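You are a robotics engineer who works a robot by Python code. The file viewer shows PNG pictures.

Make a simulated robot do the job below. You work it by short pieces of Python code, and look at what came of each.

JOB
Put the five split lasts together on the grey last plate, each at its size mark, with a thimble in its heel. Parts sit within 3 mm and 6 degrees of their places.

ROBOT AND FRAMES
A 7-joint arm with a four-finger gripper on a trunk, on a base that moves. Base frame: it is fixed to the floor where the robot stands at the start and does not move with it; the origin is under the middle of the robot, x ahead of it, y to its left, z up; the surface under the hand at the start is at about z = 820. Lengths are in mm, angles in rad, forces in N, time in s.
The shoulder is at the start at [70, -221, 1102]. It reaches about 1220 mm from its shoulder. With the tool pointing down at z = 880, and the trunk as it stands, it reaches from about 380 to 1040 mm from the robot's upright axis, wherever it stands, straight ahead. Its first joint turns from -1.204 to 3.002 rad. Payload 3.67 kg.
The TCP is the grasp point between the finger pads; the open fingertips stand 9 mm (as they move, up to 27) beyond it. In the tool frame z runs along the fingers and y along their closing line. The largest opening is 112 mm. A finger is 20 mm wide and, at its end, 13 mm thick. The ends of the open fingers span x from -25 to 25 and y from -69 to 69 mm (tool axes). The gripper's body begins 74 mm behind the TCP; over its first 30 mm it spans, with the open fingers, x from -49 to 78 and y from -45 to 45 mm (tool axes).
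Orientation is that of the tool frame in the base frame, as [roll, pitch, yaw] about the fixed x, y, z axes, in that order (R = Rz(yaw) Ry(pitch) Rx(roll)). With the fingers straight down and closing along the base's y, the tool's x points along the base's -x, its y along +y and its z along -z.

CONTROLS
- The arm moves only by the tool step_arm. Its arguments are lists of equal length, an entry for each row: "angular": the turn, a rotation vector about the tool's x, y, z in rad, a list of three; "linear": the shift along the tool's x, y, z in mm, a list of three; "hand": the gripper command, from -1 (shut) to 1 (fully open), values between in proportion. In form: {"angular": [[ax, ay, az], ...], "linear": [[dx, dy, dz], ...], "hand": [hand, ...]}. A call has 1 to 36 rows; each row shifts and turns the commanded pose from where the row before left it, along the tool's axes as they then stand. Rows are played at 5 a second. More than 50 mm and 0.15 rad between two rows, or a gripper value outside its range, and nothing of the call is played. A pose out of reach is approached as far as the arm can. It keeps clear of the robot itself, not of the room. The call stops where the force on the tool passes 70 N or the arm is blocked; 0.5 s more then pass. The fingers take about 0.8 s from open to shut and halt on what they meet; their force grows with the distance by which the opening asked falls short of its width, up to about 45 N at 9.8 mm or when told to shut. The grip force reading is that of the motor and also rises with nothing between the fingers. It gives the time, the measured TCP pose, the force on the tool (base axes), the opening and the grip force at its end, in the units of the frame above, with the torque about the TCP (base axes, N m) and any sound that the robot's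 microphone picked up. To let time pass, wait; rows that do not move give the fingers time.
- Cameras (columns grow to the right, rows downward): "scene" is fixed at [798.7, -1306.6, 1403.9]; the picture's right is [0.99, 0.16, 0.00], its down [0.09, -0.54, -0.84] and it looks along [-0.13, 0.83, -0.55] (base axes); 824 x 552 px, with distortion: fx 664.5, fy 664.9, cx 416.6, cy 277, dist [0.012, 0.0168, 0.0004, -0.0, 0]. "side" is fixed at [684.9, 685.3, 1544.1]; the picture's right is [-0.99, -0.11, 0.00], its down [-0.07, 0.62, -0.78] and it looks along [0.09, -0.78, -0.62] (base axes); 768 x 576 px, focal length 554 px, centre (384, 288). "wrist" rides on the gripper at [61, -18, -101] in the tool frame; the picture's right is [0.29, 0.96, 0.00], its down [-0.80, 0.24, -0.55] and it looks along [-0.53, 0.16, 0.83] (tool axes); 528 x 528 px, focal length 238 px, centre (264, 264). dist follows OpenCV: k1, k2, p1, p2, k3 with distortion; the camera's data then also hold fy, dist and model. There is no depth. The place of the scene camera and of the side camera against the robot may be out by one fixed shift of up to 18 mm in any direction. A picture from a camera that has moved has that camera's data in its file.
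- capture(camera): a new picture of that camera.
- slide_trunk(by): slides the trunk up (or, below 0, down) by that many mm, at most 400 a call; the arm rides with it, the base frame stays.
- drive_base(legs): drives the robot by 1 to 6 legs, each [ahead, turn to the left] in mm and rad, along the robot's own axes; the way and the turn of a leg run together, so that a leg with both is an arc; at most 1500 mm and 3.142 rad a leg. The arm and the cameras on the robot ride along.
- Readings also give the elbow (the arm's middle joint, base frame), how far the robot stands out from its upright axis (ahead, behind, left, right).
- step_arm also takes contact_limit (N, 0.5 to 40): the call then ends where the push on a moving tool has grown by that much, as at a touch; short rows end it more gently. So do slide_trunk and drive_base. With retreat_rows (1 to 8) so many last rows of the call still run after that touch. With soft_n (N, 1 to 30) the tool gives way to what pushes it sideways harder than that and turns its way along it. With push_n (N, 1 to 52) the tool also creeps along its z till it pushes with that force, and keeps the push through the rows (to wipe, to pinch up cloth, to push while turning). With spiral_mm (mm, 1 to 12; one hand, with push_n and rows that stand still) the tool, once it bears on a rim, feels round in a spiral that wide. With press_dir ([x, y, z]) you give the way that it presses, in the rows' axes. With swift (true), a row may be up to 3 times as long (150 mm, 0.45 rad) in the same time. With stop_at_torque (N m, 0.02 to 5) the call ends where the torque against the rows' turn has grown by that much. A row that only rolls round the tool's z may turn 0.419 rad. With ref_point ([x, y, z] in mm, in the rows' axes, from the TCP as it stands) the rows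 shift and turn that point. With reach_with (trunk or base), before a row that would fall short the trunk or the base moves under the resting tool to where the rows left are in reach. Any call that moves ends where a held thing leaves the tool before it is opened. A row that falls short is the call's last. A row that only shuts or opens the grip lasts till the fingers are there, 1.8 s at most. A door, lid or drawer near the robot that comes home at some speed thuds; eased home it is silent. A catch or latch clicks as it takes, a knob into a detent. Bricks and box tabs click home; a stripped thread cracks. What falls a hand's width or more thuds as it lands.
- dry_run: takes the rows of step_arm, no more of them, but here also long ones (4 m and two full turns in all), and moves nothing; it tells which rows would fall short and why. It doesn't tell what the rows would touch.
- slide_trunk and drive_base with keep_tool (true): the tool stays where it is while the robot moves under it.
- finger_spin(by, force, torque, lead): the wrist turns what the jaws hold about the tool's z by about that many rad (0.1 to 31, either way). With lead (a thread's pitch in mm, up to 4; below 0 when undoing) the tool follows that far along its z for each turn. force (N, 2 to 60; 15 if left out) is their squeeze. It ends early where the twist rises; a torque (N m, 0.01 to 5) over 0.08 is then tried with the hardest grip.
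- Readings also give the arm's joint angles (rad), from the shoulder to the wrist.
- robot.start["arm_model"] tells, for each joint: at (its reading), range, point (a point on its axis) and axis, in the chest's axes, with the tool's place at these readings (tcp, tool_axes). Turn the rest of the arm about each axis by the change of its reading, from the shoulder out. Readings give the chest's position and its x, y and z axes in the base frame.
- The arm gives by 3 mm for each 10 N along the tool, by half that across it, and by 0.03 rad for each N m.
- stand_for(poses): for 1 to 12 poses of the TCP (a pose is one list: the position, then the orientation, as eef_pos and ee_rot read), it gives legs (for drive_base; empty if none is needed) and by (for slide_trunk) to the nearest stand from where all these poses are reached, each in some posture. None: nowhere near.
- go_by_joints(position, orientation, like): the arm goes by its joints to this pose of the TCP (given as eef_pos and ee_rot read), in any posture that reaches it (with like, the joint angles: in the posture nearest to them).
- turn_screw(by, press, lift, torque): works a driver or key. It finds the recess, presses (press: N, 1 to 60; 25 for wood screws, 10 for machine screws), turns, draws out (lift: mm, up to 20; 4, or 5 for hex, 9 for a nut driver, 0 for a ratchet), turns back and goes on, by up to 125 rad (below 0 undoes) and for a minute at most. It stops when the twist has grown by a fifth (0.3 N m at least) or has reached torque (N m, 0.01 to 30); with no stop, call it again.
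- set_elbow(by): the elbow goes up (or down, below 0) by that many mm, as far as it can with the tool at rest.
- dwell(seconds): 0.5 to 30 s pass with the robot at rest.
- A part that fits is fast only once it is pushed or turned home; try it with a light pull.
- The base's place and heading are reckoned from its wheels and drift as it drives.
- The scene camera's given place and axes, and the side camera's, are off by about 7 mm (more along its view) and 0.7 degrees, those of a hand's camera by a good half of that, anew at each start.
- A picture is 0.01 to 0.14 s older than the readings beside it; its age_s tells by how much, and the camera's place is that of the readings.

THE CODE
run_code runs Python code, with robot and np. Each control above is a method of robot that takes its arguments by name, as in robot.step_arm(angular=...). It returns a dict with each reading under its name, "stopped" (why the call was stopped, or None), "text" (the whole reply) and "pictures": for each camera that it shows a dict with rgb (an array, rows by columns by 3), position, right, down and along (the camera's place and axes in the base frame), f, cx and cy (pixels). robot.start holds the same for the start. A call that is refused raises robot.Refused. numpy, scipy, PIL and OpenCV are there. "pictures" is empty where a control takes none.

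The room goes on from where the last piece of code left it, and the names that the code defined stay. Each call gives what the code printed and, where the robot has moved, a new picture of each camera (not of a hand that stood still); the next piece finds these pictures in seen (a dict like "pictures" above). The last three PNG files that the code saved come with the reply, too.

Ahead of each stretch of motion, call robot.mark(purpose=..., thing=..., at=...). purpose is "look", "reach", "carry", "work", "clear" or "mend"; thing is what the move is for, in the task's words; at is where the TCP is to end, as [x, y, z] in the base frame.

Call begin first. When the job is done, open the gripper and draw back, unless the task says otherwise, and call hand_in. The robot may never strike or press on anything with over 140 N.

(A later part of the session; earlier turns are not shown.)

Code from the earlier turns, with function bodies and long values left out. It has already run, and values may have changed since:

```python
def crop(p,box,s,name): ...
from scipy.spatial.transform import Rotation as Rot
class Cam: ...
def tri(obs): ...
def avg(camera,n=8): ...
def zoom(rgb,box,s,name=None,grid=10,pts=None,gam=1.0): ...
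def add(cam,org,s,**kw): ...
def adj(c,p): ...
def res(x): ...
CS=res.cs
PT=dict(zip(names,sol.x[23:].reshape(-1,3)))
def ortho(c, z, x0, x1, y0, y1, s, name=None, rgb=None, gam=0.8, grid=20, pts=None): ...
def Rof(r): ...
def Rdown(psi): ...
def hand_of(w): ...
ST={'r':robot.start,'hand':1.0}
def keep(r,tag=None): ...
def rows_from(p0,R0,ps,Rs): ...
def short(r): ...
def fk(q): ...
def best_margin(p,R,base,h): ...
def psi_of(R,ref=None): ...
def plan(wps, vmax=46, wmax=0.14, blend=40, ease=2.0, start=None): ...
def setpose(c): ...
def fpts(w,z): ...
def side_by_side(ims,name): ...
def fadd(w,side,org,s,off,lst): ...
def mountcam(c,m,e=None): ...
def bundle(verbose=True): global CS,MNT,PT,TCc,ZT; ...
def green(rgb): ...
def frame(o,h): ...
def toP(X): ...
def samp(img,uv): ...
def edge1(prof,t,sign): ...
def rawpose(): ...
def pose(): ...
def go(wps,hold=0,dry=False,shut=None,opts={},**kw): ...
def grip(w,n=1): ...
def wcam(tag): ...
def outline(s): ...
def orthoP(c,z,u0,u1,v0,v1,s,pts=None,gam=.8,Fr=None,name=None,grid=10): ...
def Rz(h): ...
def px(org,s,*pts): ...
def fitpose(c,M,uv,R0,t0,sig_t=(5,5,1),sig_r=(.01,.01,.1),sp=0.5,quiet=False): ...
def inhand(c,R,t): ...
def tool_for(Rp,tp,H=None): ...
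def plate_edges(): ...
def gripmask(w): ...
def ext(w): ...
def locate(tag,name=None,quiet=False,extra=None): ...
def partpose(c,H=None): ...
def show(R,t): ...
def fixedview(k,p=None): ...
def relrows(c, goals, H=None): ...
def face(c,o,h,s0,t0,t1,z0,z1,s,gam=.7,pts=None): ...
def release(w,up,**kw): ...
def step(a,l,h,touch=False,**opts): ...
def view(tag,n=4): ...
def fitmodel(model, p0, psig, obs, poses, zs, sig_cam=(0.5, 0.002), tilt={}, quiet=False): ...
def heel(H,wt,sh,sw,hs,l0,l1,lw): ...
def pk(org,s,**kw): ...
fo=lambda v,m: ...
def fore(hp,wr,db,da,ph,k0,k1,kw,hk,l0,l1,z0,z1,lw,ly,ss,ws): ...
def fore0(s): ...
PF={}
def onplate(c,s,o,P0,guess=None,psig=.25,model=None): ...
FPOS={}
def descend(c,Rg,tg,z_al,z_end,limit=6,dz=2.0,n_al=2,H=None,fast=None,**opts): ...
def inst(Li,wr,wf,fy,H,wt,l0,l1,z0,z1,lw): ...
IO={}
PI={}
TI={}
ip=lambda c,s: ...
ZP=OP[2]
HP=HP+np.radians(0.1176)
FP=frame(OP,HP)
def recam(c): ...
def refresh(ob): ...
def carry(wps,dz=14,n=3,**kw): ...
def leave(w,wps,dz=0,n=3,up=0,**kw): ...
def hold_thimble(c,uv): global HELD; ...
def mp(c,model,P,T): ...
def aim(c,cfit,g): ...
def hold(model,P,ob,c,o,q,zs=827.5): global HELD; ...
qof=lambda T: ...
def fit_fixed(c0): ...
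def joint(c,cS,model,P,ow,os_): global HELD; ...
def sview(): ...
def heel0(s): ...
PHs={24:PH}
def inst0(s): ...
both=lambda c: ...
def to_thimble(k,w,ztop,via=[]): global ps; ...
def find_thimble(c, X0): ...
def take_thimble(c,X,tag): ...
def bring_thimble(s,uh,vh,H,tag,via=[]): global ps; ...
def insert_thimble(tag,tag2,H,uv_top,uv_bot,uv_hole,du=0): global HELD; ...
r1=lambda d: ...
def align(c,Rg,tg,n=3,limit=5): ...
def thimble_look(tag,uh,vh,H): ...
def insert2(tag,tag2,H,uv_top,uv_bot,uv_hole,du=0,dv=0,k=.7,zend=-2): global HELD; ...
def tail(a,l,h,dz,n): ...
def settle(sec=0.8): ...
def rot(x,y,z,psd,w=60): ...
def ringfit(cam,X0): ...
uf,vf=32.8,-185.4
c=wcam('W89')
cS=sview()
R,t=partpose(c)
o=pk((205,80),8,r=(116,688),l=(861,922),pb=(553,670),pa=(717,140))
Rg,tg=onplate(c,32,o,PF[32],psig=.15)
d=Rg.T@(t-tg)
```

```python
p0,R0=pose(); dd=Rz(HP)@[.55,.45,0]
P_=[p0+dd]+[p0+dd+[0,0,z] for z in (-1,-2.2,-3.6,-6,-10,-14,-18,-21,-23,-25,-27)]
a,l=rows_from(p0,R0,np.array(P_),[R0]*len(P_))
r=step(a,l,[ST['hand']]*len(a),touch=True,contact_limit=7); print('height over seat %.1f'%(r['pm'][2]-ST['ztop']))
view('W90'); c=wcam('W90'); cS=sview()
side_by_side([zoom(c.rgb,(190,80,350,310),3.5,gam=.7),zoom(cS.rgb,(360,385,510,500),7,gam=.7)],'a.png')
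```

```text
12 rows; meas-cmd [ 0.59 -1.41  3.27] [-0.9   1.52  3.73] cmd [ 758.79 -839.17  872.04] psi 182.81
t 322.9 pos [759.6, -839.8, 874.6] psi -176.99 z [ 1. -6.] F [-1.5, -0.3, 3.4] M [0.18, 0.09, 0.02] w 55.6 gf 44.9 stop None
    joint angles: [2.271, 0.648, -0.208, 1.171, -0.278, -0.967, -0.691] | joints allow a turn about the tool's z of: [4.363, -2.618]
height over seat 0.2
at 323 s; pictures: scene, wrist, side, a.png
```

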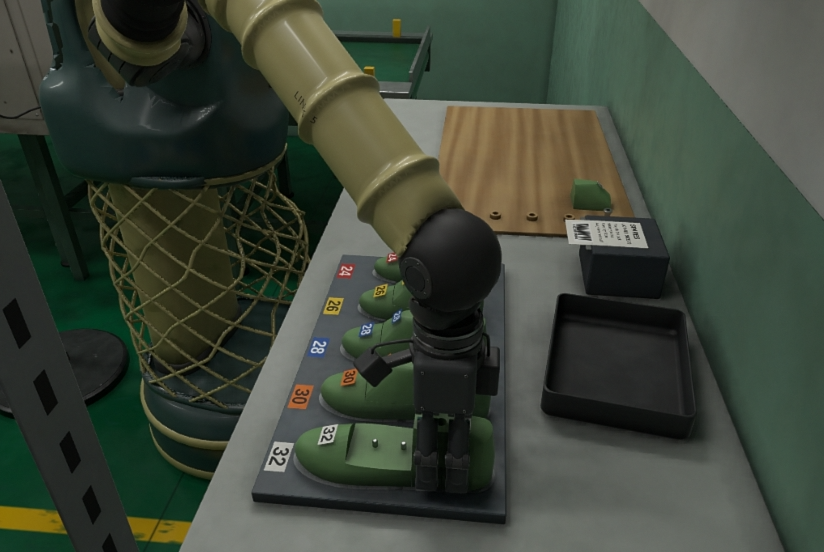

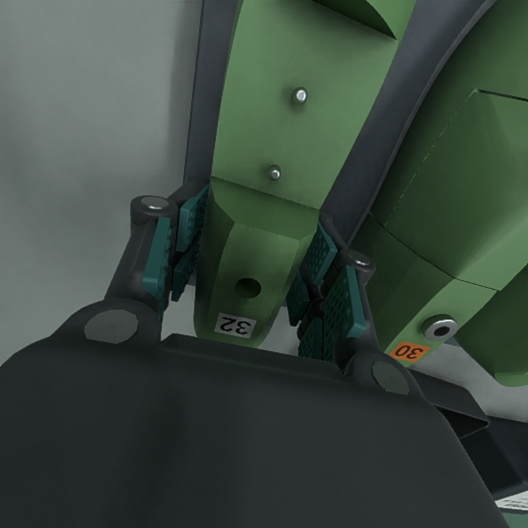

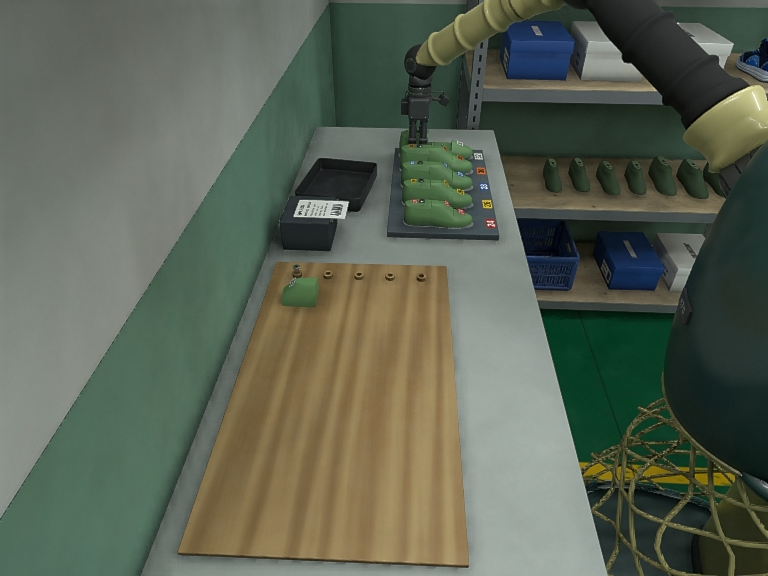

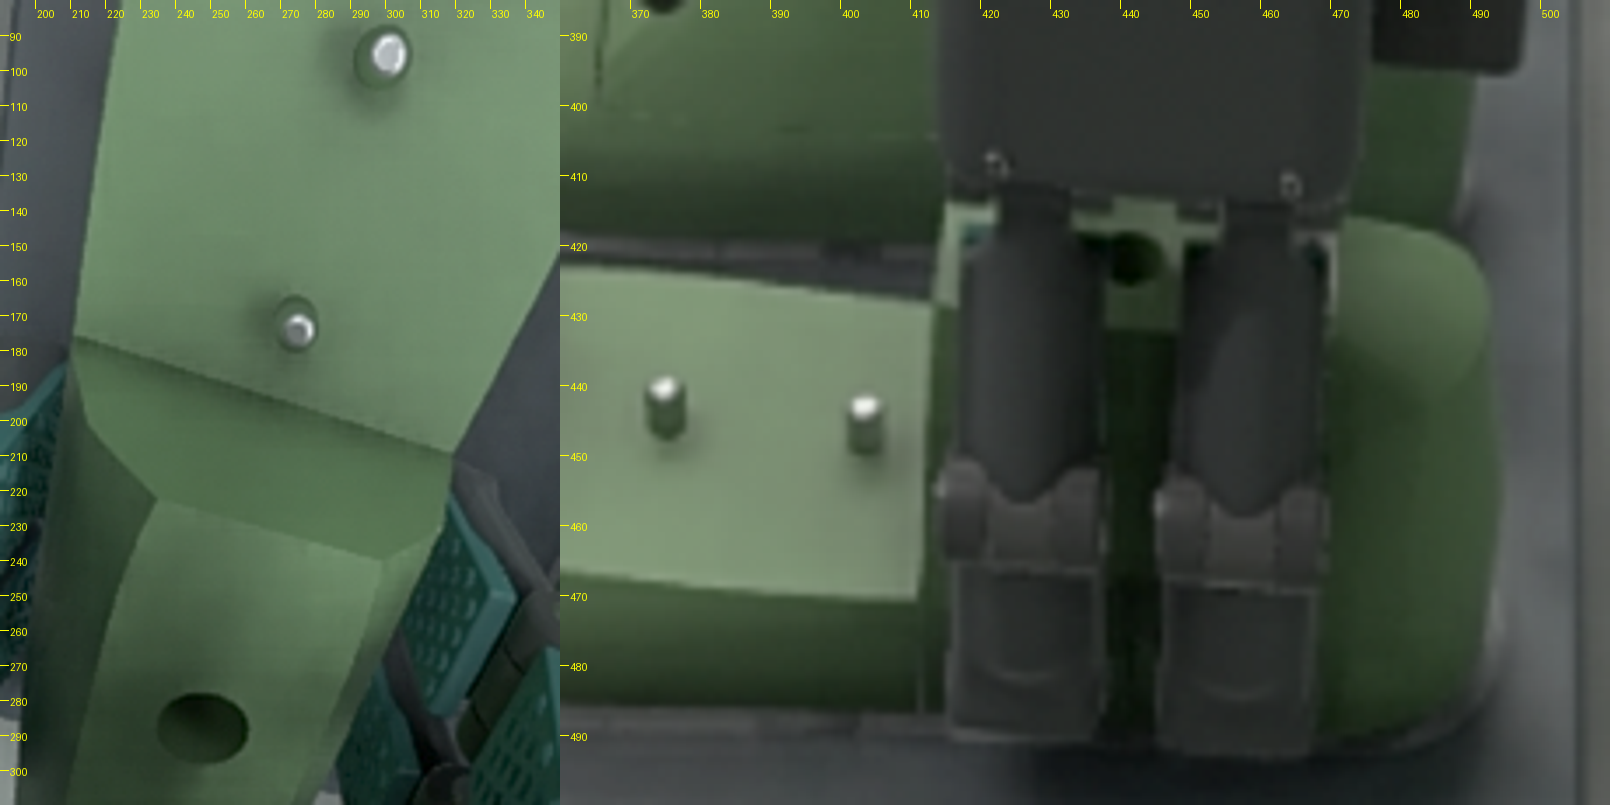

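```python
DI=np.array([-1.5,-3.3,0])
R,t=TI[32]; g=t+R@[-32,.5,0]+DI; ps=psi_of(R,-np.pi)+np.pi-.005; p0,_=pose(); print(g,np.degrees(ps))
robot.mark(purpose='reach',thing='instep 32',at=[g[0],g[1],857])
SETTLE=1
r=leave(66,[(p0[0],p0[1],940,ST['psi'],66,6),(p0[0]+8,p0[1]+40,968,None,66,25),(g[0]-22,g[1]-20,955,ps+.1,66,25),(g[0]-1,g[1],907,ps,66)],dz=10,n=2,up=1.5,vmax=48,wmax=.148); print(r['chest axes'])
view('W91'); c=wcam('W91'); c.pos=c.pos-DI; c.tp=c.tp-DI; zoom(c.rgb,(170,110,350,300),7,'a.png',pts=ip(c,32),gam=.7)
cS=sview(); side_by_side([zoom(cS.rgb,(280,390,510,505),5,gam=.7),zoom(cS.rgb,(550,20,680,230),3,gam=.7)],'b.png')
```

```text
[ 948.48 -165.74  827.7 ] 4.722384975445833
30 rows; meas-cmd [ 2.68 -0.33  0.02] [ 3.44 -5.12 -3.76] cmd [ 948.55 -165.88  907.01] psi 4.64
t 330.0 pos [949.8, -165.9, 906.9] psi 4.47 z [5. 5.] F [-1.2, 0.7, -0.2] M [0.01, -0.02, -0.05] w 66.3 gf 0.1 stop None
    joint angles: [2.306, -0.284, -0.012, 1.433, 0.265, -0.866, 2.941] | joints allow a turn about the tool's z of: [0.0, -6.283]
[[0.988, -0.1541, -0.0004], [0.1541, 0.988, 0.0002], [0.0004, -0.0002, 1.0]]
at 330 s; pictures: scene, wrist, side, a.png, b.png
```

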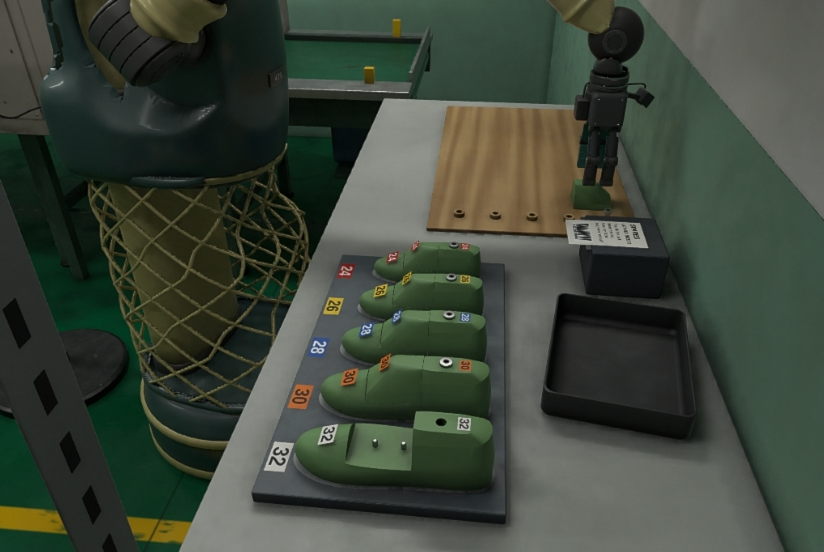

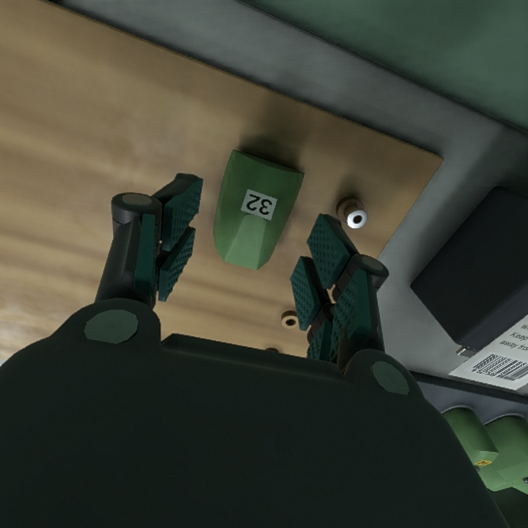

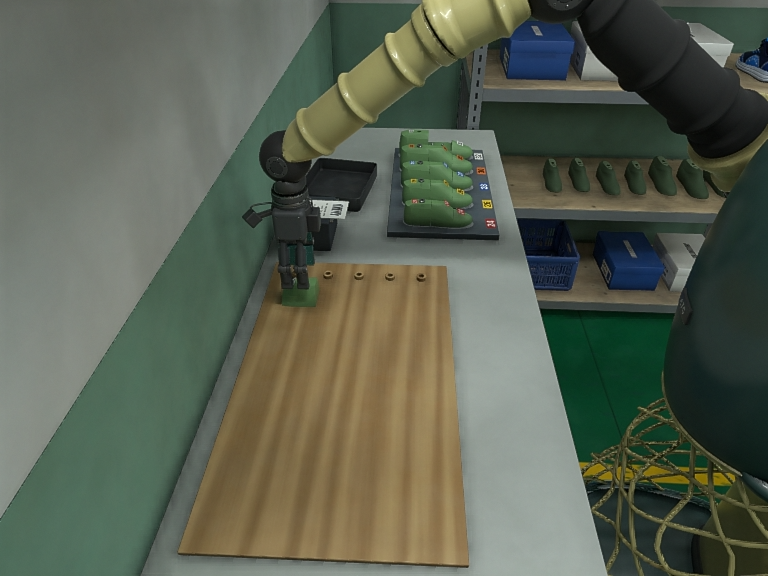

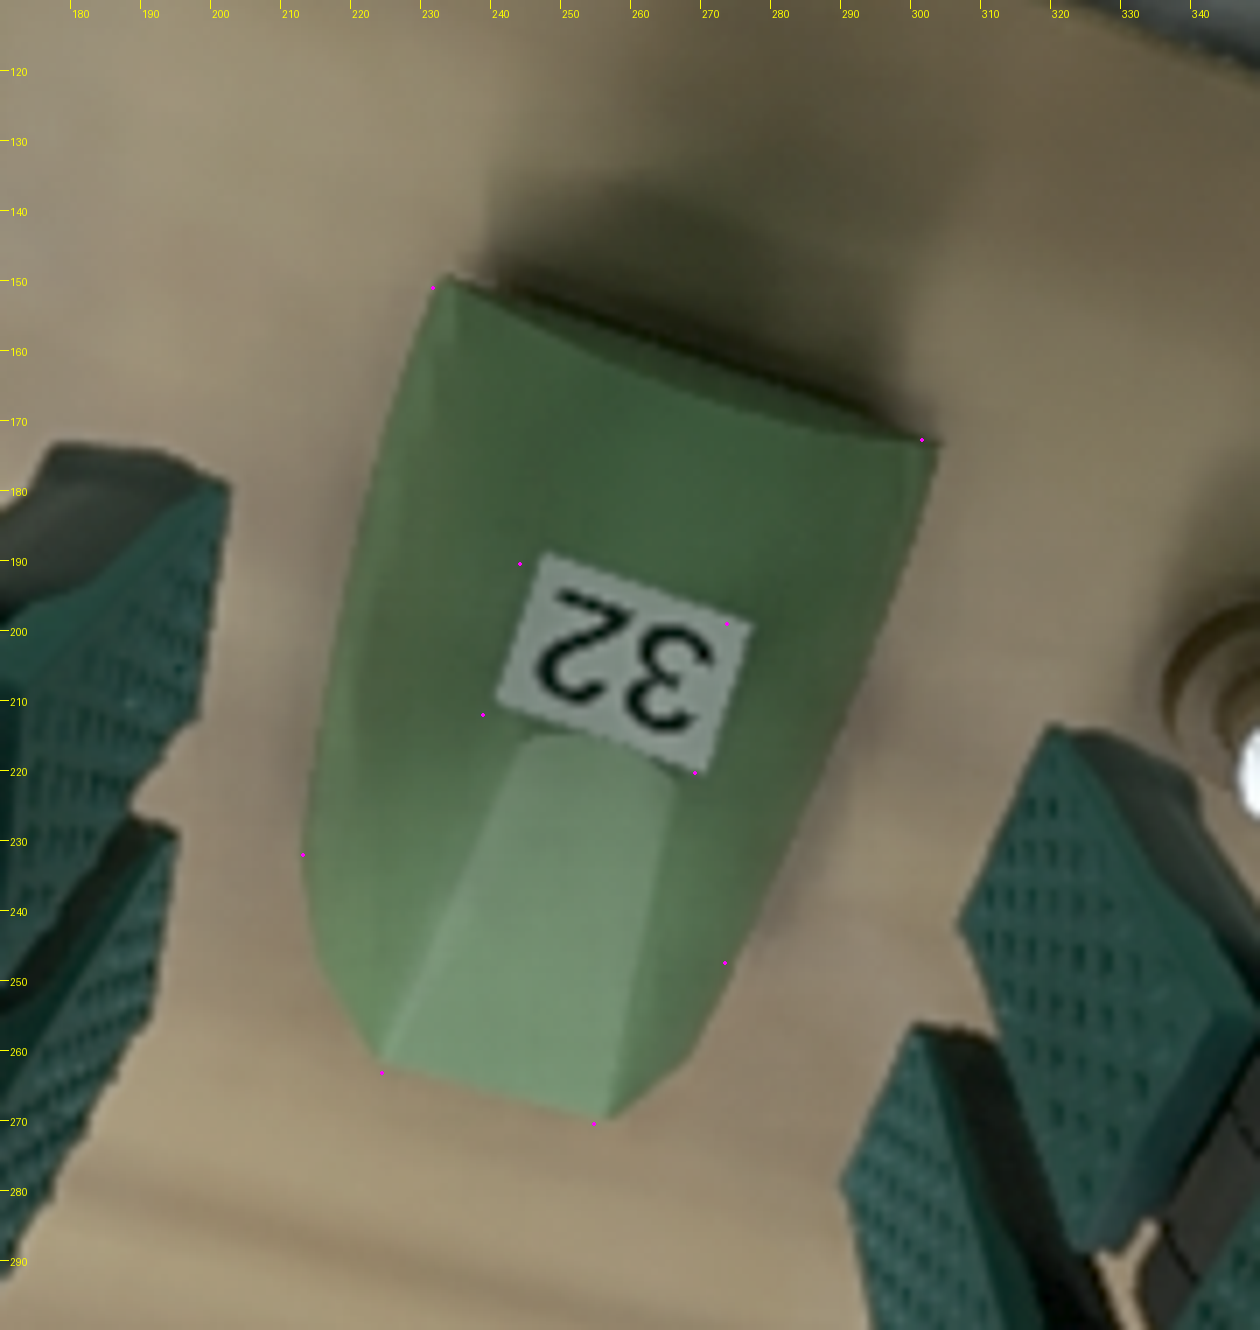

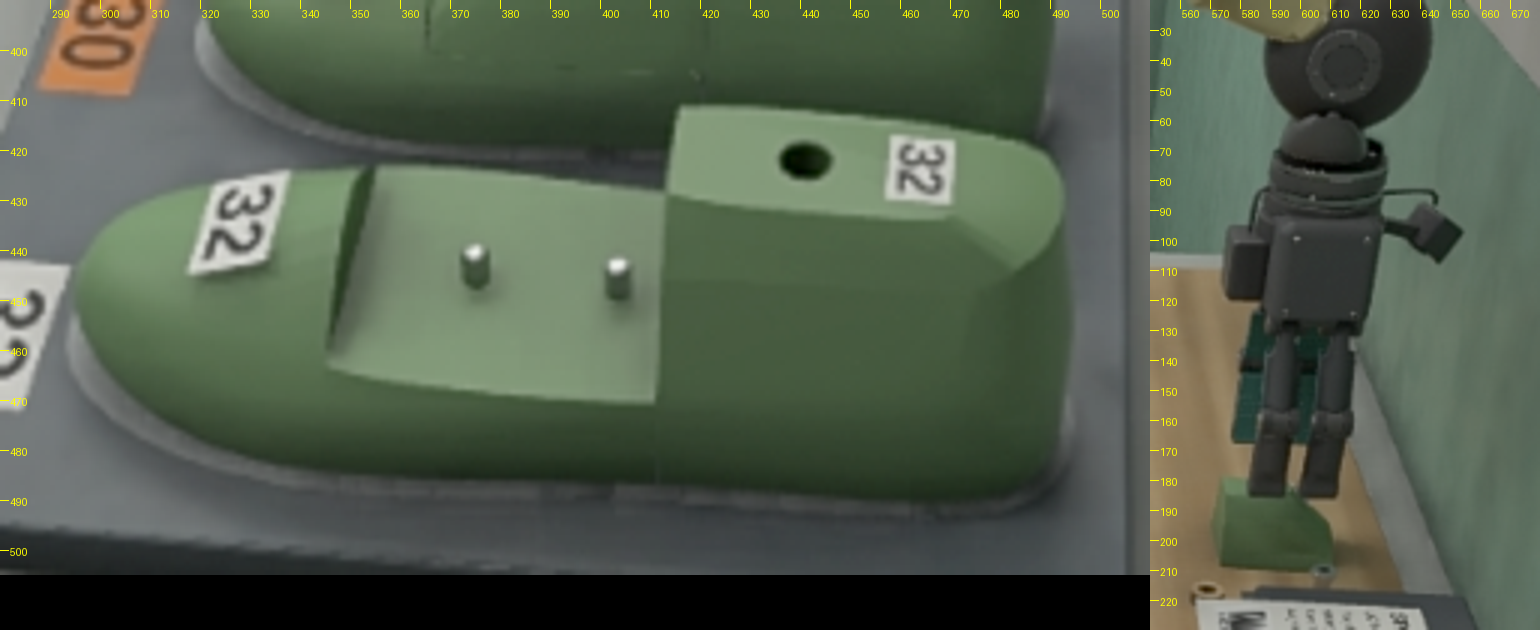

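```python
hole32=pk((280,390),5,h=(806,161))['h']; of32_S2=pk((280,390),5,pa=(475,252),pb=(618,265),r=(655,403),a=(189,275),b=(217,179),c=(291,171),d=(269,262))
c=wcam('W91'); o=pk((170,110),7,fr=(441,273),fl=(943,443),tr=(381,1063),tl=(602,1120),a=(544,549),b=(754,623),c=(705,773),d=(494,698))
IO[32]=IO[32]+[(c,'n',o)]; q=qof(TI[32])
PI[32],T,cs=fitmodel(inst,PI[32],dict(Li=.7,wr=.5,wf=.5,fy=.5,H=.5,wt=.5),IO[32],dict(a=q,n=q),827.5,tilt=dict(a=(.5,.001),n=(.5,.001))); TN=T['n']
R,t=TN; g=aim(c,cs[-1],t+R@[-32,.4,0]); ps=psi_of(R,-np.pi)+np.pi; print(g,np.degrees(ps))
X5=find_thimble(c,PT['t5']+DI); print('thimble 5',X5,X5-PT['t5'])
r=go([(g[0],g[1],892,ps,66,5),(g[0],g[1],857.5,ps,66)],vmax=10,ease=1,shut=50.3,opts=dict(contact_limit=5))
view('W92'); c=wcam('W92'); zoom(c.rgb,(170,130,350,330),7,'a.png',pts=mp(c,inst,PI[32],TN),gam=.55)
```

```text
{'Li': 66.83, 'wr': 27.21, 'wf': 27.46, 'fy': 1.25, 'H': 42.58, 'wt': 11.59, 'l0': 52.4, 'l1': 40.45, 'z0': 32.45, 'z1': 43.26, 'lw': 9.87}
a [ 918.1  -164.74  827.8 ] heading -175.51 tilt [-0.    0.02]
n [ 917.6  -168.02  827.62] heading -176.52 tilt [-0.  0.]
  view 0 shift [ 0.29  0.15 -0.08] max res 3.0 {'tr': [0.2, 3.0]}
  view 1 shift [-0.21 -0.02 -0.09] max res 0.7 {}
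  view 2 shift [ 0.07 -0.13  0.03] max res 2.1 {'tr': [-2.1, 0.3]}
  view 3 shift [-0.13  0.   -0.13] max res 1.1 {'a': [-1.1, 0.5]}
  view 4 shift [ 0.    0.   -0.12] max res 1.8 {'b': [-1.3, -1.4], 'd': [0.6, 1.8]}
[ 949.56 -166.48  827.62] 3.480486035635113
thimble 5 [ 974.4  -237.36  851.33] [-0.5 -3.5  0. ]
7 rows; meas-cmd [ 1.54 -0.78  0.08] [-6.26 -0.89 -4.3 ] cmd [ 951.1  -167.26  857.58] psi 3.31
t 333.2 pos [950.3, -167.9, 858.1] psi 3.21 z [ 0. -7.] F [-0.6, -0.1, -0.4] M [0.02, 0.0, 0.0] w 55.7 gf 21.5 stop stopped in row 7: the force on the tool changed by as much as was asked; the commanded pose now lies on the row's line, as far along as the tool got
    joint angles: [2.239, -0.3, -0.03, 1.426, 0.281, -0.815, 2.955] | joints allow a turn about the tool's z of: [0.0, -6.283] | stopped in row 7: the force on the tool changed by as much as was asked; the commanded pose now lies on the row's line, as far along as the tool got
at 333 s; pictures: scene, wrist, side, a.png
```

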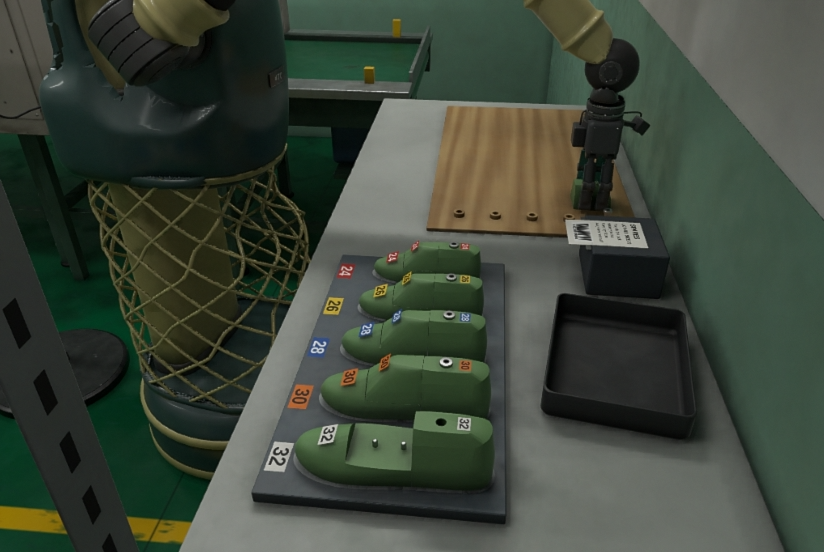

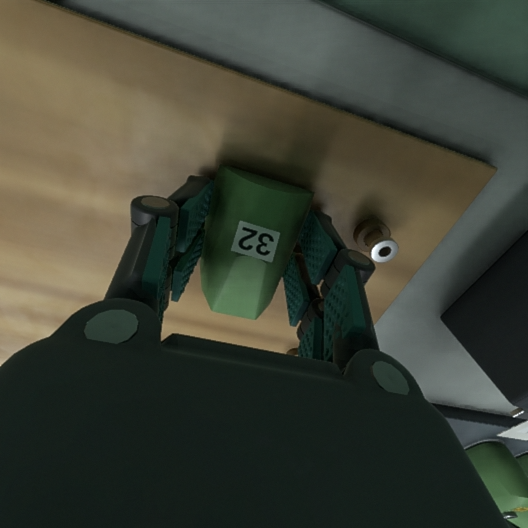

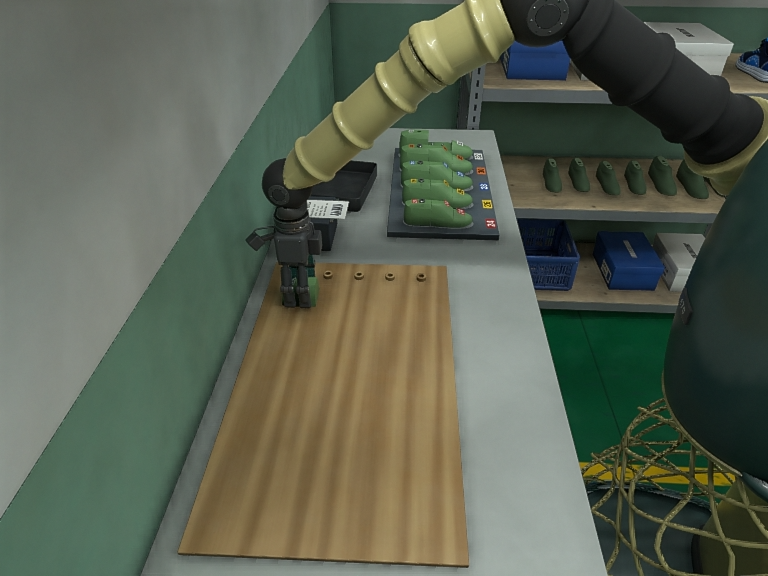

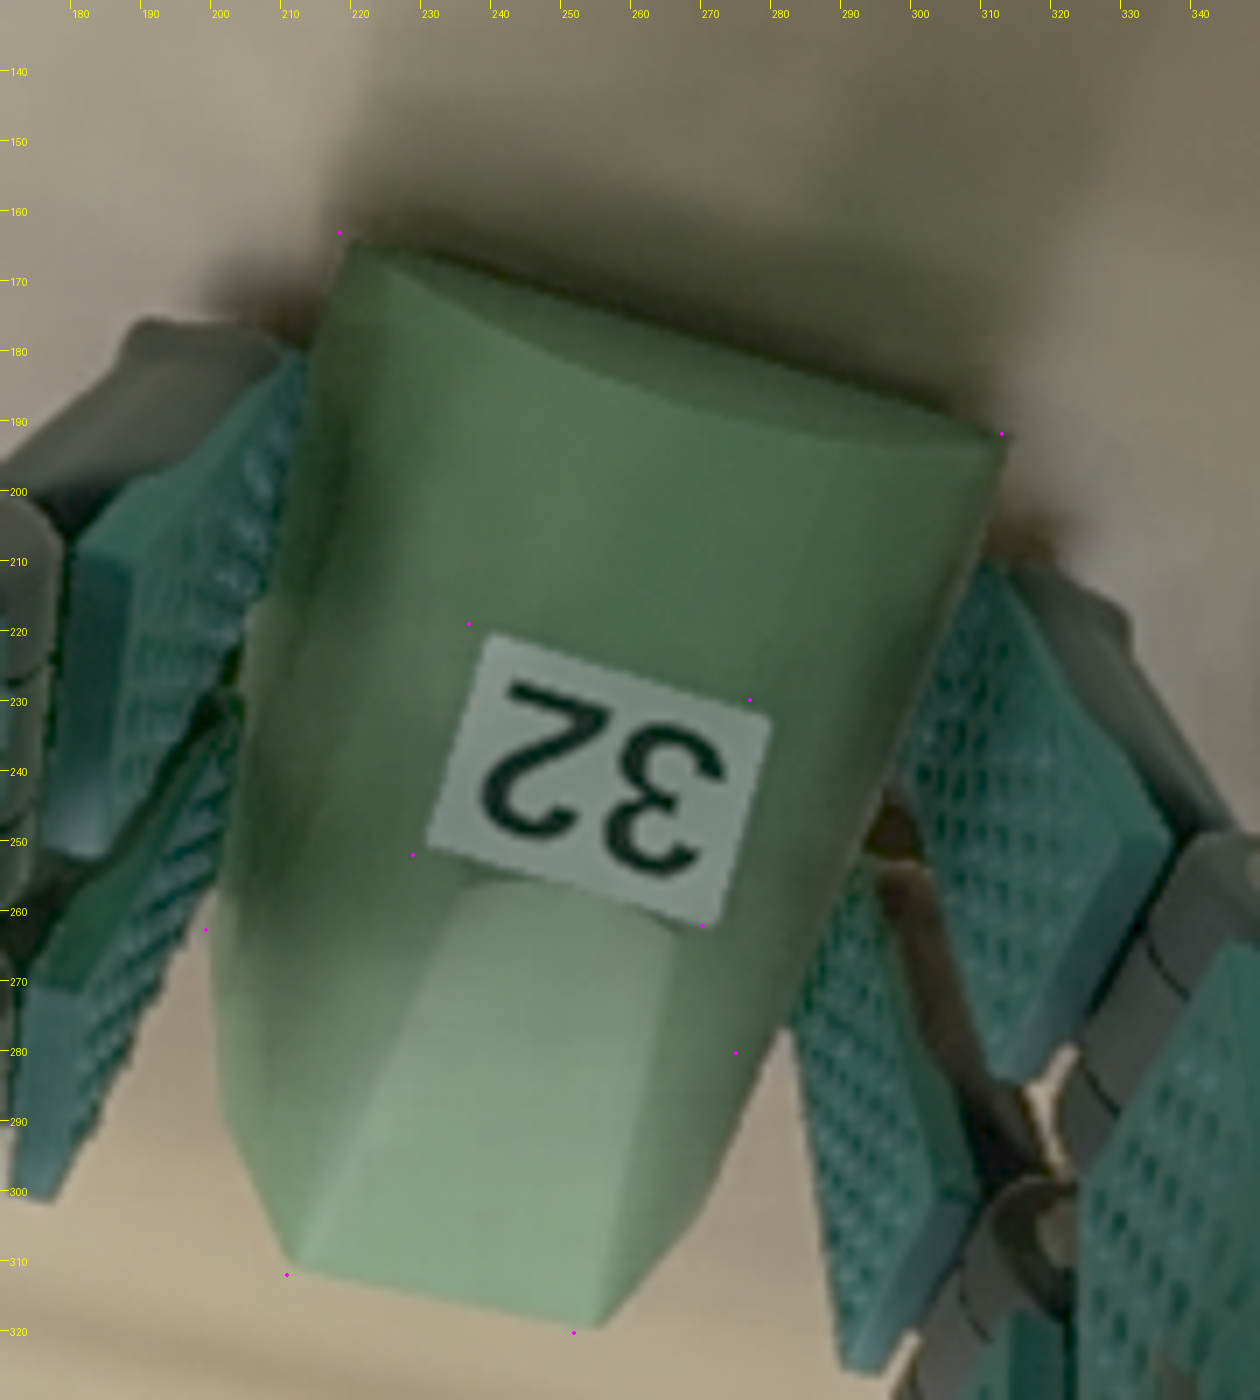

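```python
o=pk((170,130),7,fr=(348,238),fl=(1013,435),tr=(292,1267),tl=(599,1331),a=(491,632),b=(774,717),c=(717,929),d=(426,846))
P=dict(Li=66.7,wr=27.3,wf=27.5,fy=.9,H=42.3,wt=11.8,l0=52.4,l1=40.8,z0=32.8,z1=42.8,lw=10.2); q=qof(TN)
PI[32],T,cs=fitmodel(inst,P,dict(Li=.3,wr=.3,wf=.3,fy=.3,H=.3,wt=.4,l0=.7,l1=.7,z0=.7,z1=.7,lw=.3),[IO[32][-1],(c,'b',o)],dict(n=q,b=q),827.5,tilt=dict(n=(.5,.001),b=(.8,.008)))
HELD=inhand(cs[-1],*T['b']); print(HELD[1])
_,T,_=fitmodel(fore,{**PF[32],'hp':28.5},{k:.2 for k in PF[32]},[(CS['S'],'p',of32_S2)],dict(p=qof(FPOS[32])),ZP,sig_cam=(.01,.0001),tilt=dict(p=(.05,.001)),quiet=True); show(*T['p']); FPOS[32]=T['p']
uf,vf=toP(FPOS[32][1]); DR=np.array([-3.4,-3.5,0]); HR=HP-.008
p,Rt=tool_for(Rz(HR),FP(uf-4.5,vf,28.5+25)); p+=DR; ps=psi_of(Rt,np.pi); p0,_=pose(); print(p,np.degrees(ps),uf,vf)
robot.mark(purpose='carry',thing='instep 32',at=[p[0]+4,p[1],p[2]-25])
SETTLE=2
r=carry([(p0[0]-.5,p0[1],p0[2]+14,ST['psi'],50.3,4),(p0[0]-25,p0[1],952,ST['psi']+.1,50.3,35),(p[0]-6,p[1]+4,962,ps,50.3,16),(p[0],p[1],p[2],ps,50.3)],dz=8,n=2,vmax=46,wmax=.148)
view('W93'); c=wcam('W93'); R,t=partpose(c); show(R,t-DR); cS=sview()
M=np.array(list(inst(**PI[32]).values()))@R.T+t; Mf=np.array(list(fore(**PF[32]).values()))@Rz(HP).T+FP(uf,vf,0)
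zoom(c.rgb,(180,90,340,345),5,'a.png',pts=c.proj(np.vstack([M,Mf+DR])),gam=.7)
zoom(cS.rgb,(305,365,455,490),8,'b.png',pts=cS.proj(np.vstack([M-DR,Mf])),gam=.7)
```

```text
{'Li': 66.73, 'wr': 27.3, 'wf': 27.58, 'fy': 0.81, 'H': 42.26, 'wt': 12.19, 'l0': 52.63, 'l1': 40.27, 'z0': 34.2, 'z1': 42.27, 'lw': 10.18}
n [ 917.6  -168.03  827.62] heading -176.80 tilt [-0.    0.01]
b [ 917.72 -169.19  827.3 ] heading -176.61 tilt [-0.14  0.16]
  view 0 shift [-0.    0.   -0.12] max res 1.3 {'c': [0.9, -0.1], 'd': [0.5, 1.3]}
  view 1 shift [-0.    0.    0.07] max res 1.6 {'a': [-1.6, 0.2]}
[-33.44  -0.13  30.34]
part at plate uv [  33.15 -185.89] z -0.00 rot deg [ 0.   -0.   -0.74]
[ 690.58 -843.25  918.94] 182.64304683429697 33.15118042386115 -185.88883822652002
29 rows; meas-cmd [-0.5   0.69 -0.94] [-3.28 -0.54  0.3 ] cmd [ 690.38 -842.97  918.56] psi 182.65
t 339.7 pos [690.2, -841.7, 918.3] psi -177.33 z [ 0. -3.] F [0.0, -0.4, -2.2] M [-0.01, 0.05, -0.01] w 55.7 gf 21.3 stop None
    mean force: [0.03, 0.05, -1.1] | joint angles: [2.525, 1.002, 0.091, 1.34, -0.939, -1.159, -0.358] | joints allow a turn about the tool's z of: [4.538, -2.618]
part at plate uv [  28.14 -185.31] z 52.50 rot deg [-0.27  0.1  -0.45]
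at 340 s; pictures: scene, wrist, side, a.png, b.png
```

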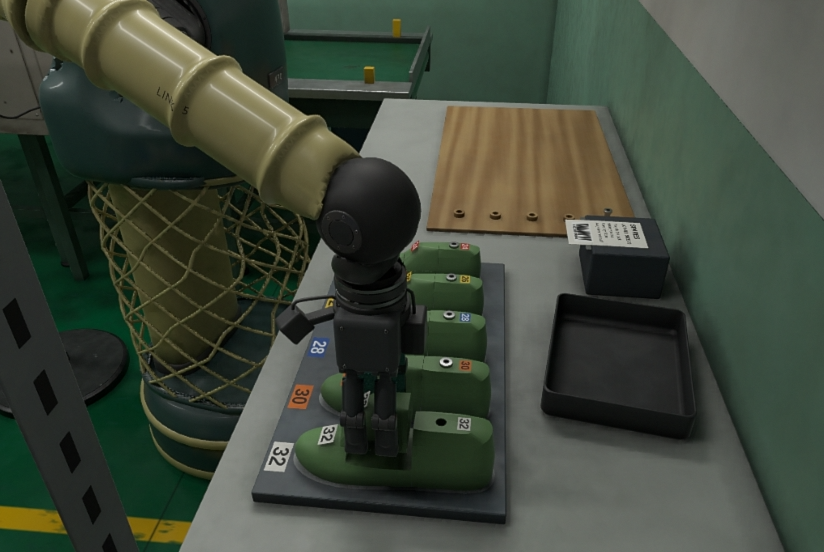

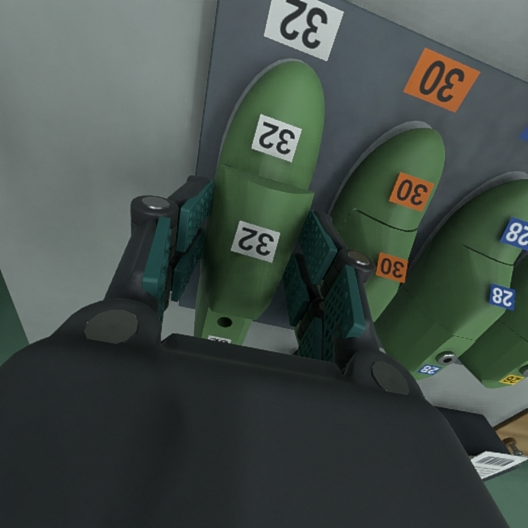

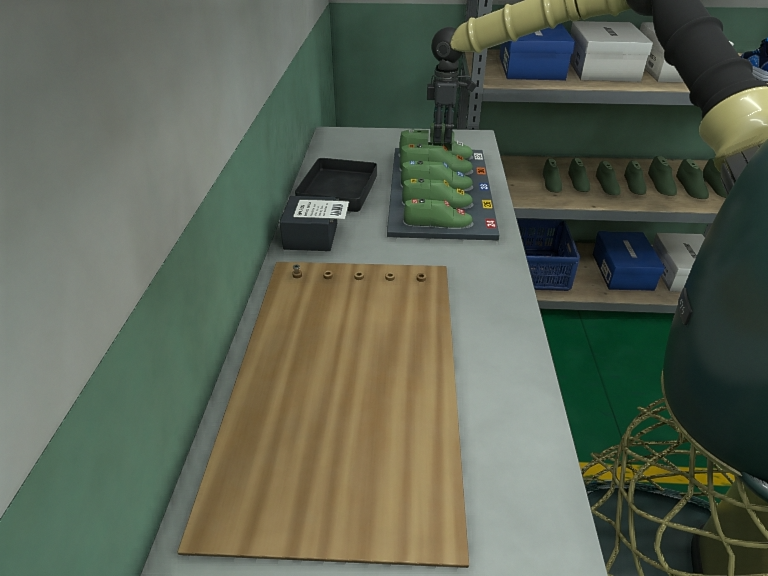

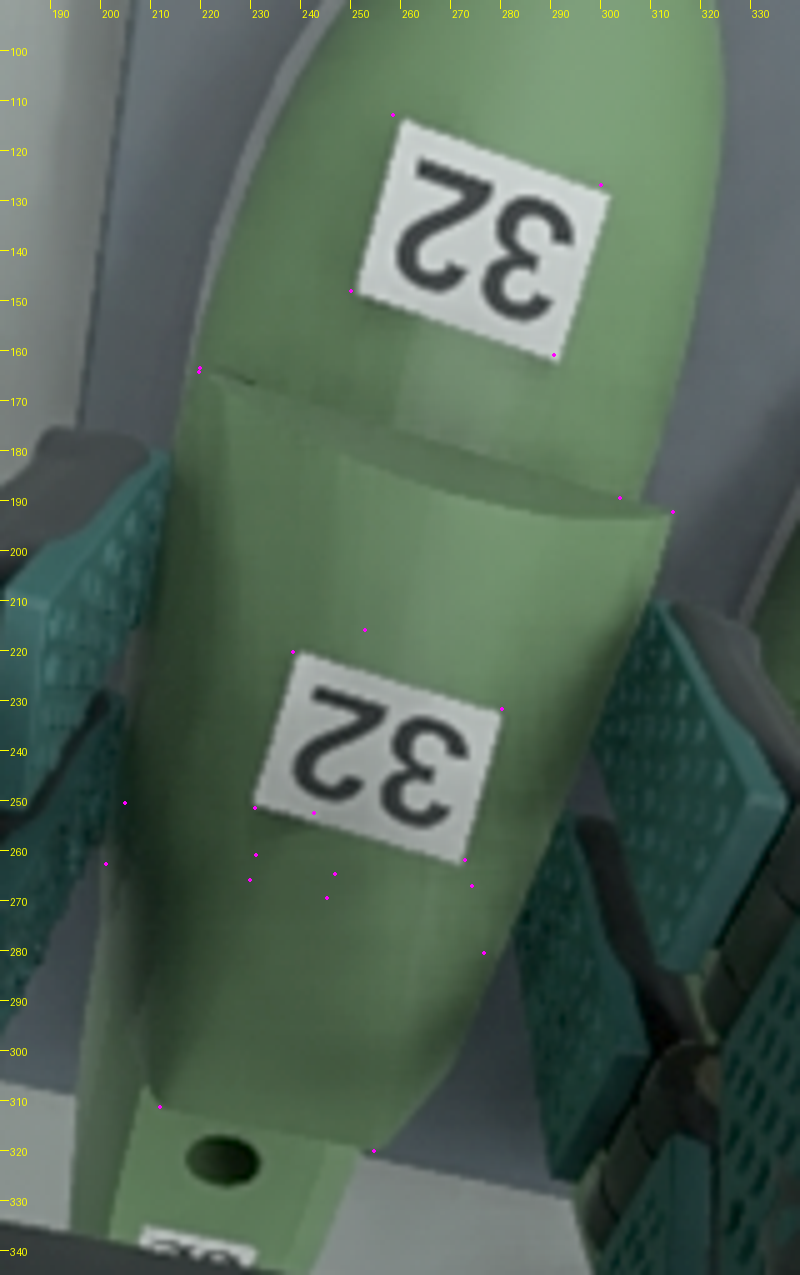

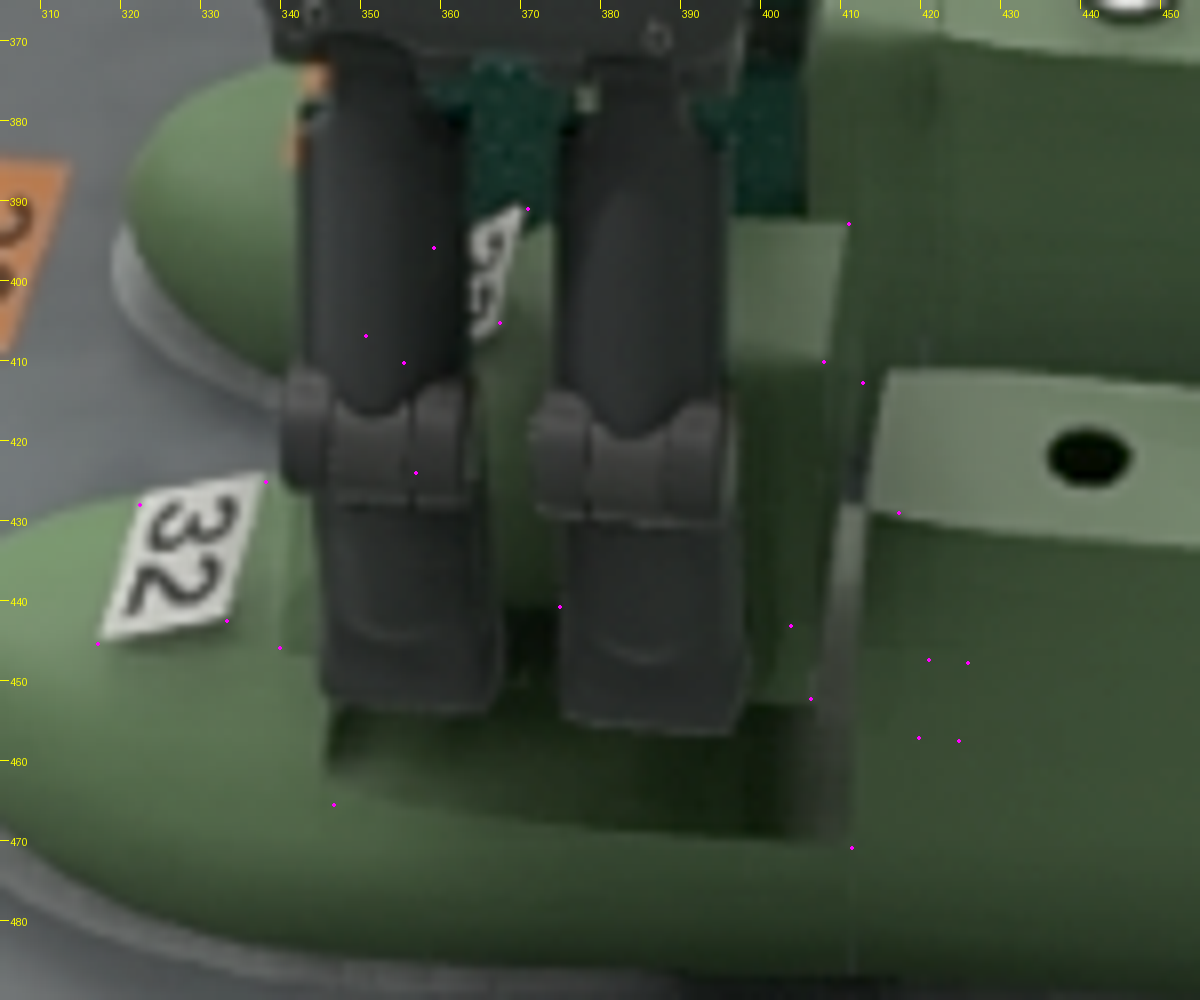

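```python
import inspect
c=locate('W93','b.png'); R,t=partpose(c); show(R,t)
print(PF[32]); print(PI[32])
zoom(c.rgb,(180,90,380,330),5,'a.png',gam=.7)
```

```text
locate W93 n 54 shift [ 3.45 -0.45 -2.25] rot [ -0.93  -0.67 -29.24] mad 0.59
part at plate uv [  27.96 -190.26] z 50.27 rot deg [-0.32  0.07 -2.12]
{'hp': np.float64(28.17681687174537), 'wr': np.float64(28.418544968741433), 'db': np.float64(11.028170058666529), 'da': np.float64(41.21539746042084), 'ph': np.float64(7.797672323546053), 'k0': np.float64(6.265138706612138), 'k1': np.float64(11.435352468736241), 'kw': np.float64(6.643242997565618), 'hk': np.float64(24.473066009253714), 'l0': np.float64(99.54582046060622), 'l1': np.float64(82.19743549520388), 'z0': np.float64(35.5080346901227), 'z1': np.float64(41.80780001884037), 'lw': np.float64(12.14551191829866), 'ly': np.float64(0.09344808202031185), 'ss': np.float64(65.83703703703704), 'ws': np.float64(28.68148148148148)}
{'Li': np.float64(66.72773547310507), 'wr': np.float64(27.3), 'wf': np.float64(27.584581131445134), 'fy': np.float64(0.807895905726298), 'H': np.float64(42.262756632606276), 'wt': np.float64(12.186716123457394), 'l0': np.float64(52.634387613351514), 'l1': np.float64(40.26796301076627), 'z0': np.float64(34.195179786646776), 'z1': np.float64(42.272991128852134), 'lw': np.float64(10.183789011948308)}
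at 340 s; pictures: b.png, a.png
```

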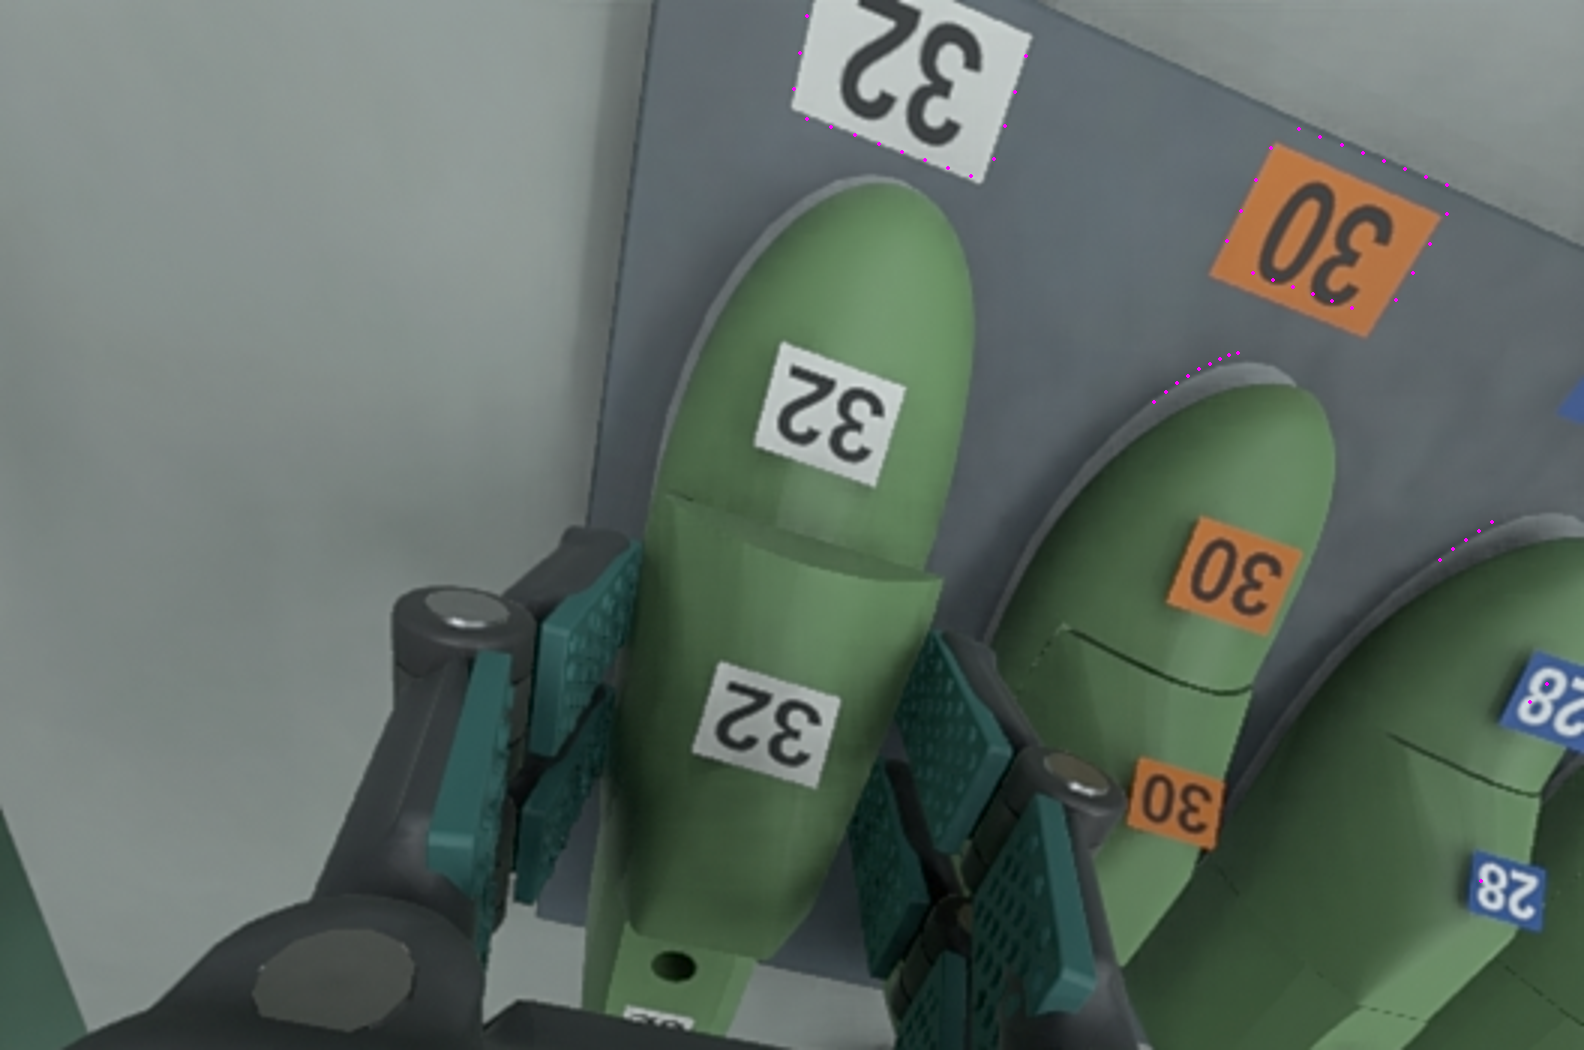

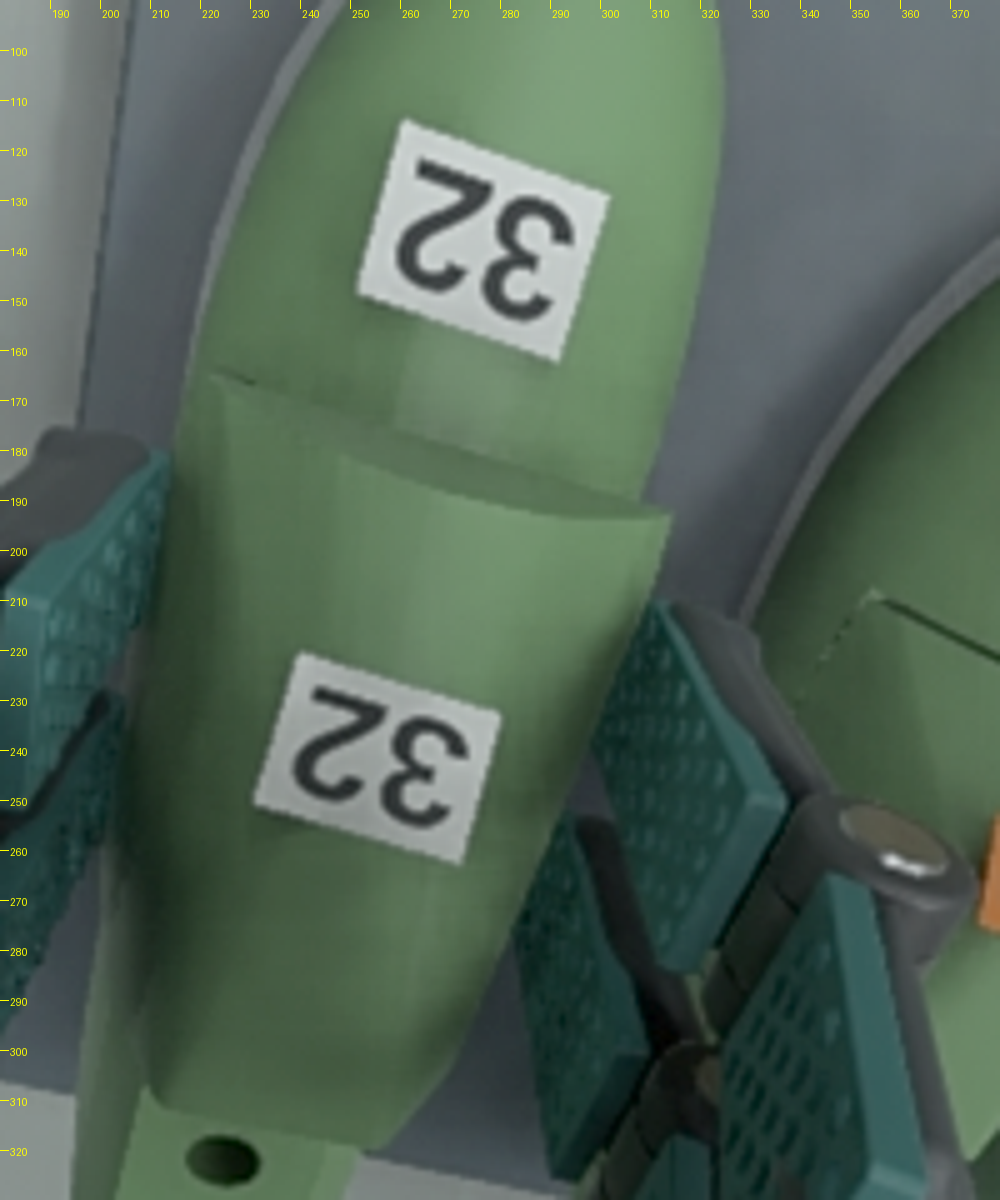

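```python
src=inspect.getsource(locate).replace("def locate(tag,name=None,quiet=False,extra=None):","def locate2(tag,name=None,quiet=False,e0=None,rads=(5,3,2.5,2.5)):").replace("e=np.zeros(6)","e=np.array(e0,float); e0=e.copy()").replace("enumerate((9,4,2.5,2.5))","enumerate(rads)").replace("x[:3]/[5,5,2],x[3:]/[.005,.005,.01]","(x-e0)[:3]/[5,5,2],(x-e0)[3:]/[.005,.005,.01]")
exec(src)
c2=locate2('W93','b.png',e0=[3.4,3.5,0,0,0,.008]); R,t=partpose(c2); show(R,t)
o=dict(a=pk([(402,117)],(180,90),5)[0]) if False else None
```

```text
locate W93 n 74 shift [ 3.66  3.33 -0.4 ] rot [-1.69 -0.11  7.56] mad 0.10
part at plate uv [  28.39 -185.29] z 52.09 rot deg [-0.36  0.1  -0.01]
at 340 s; pictures: b.png
```

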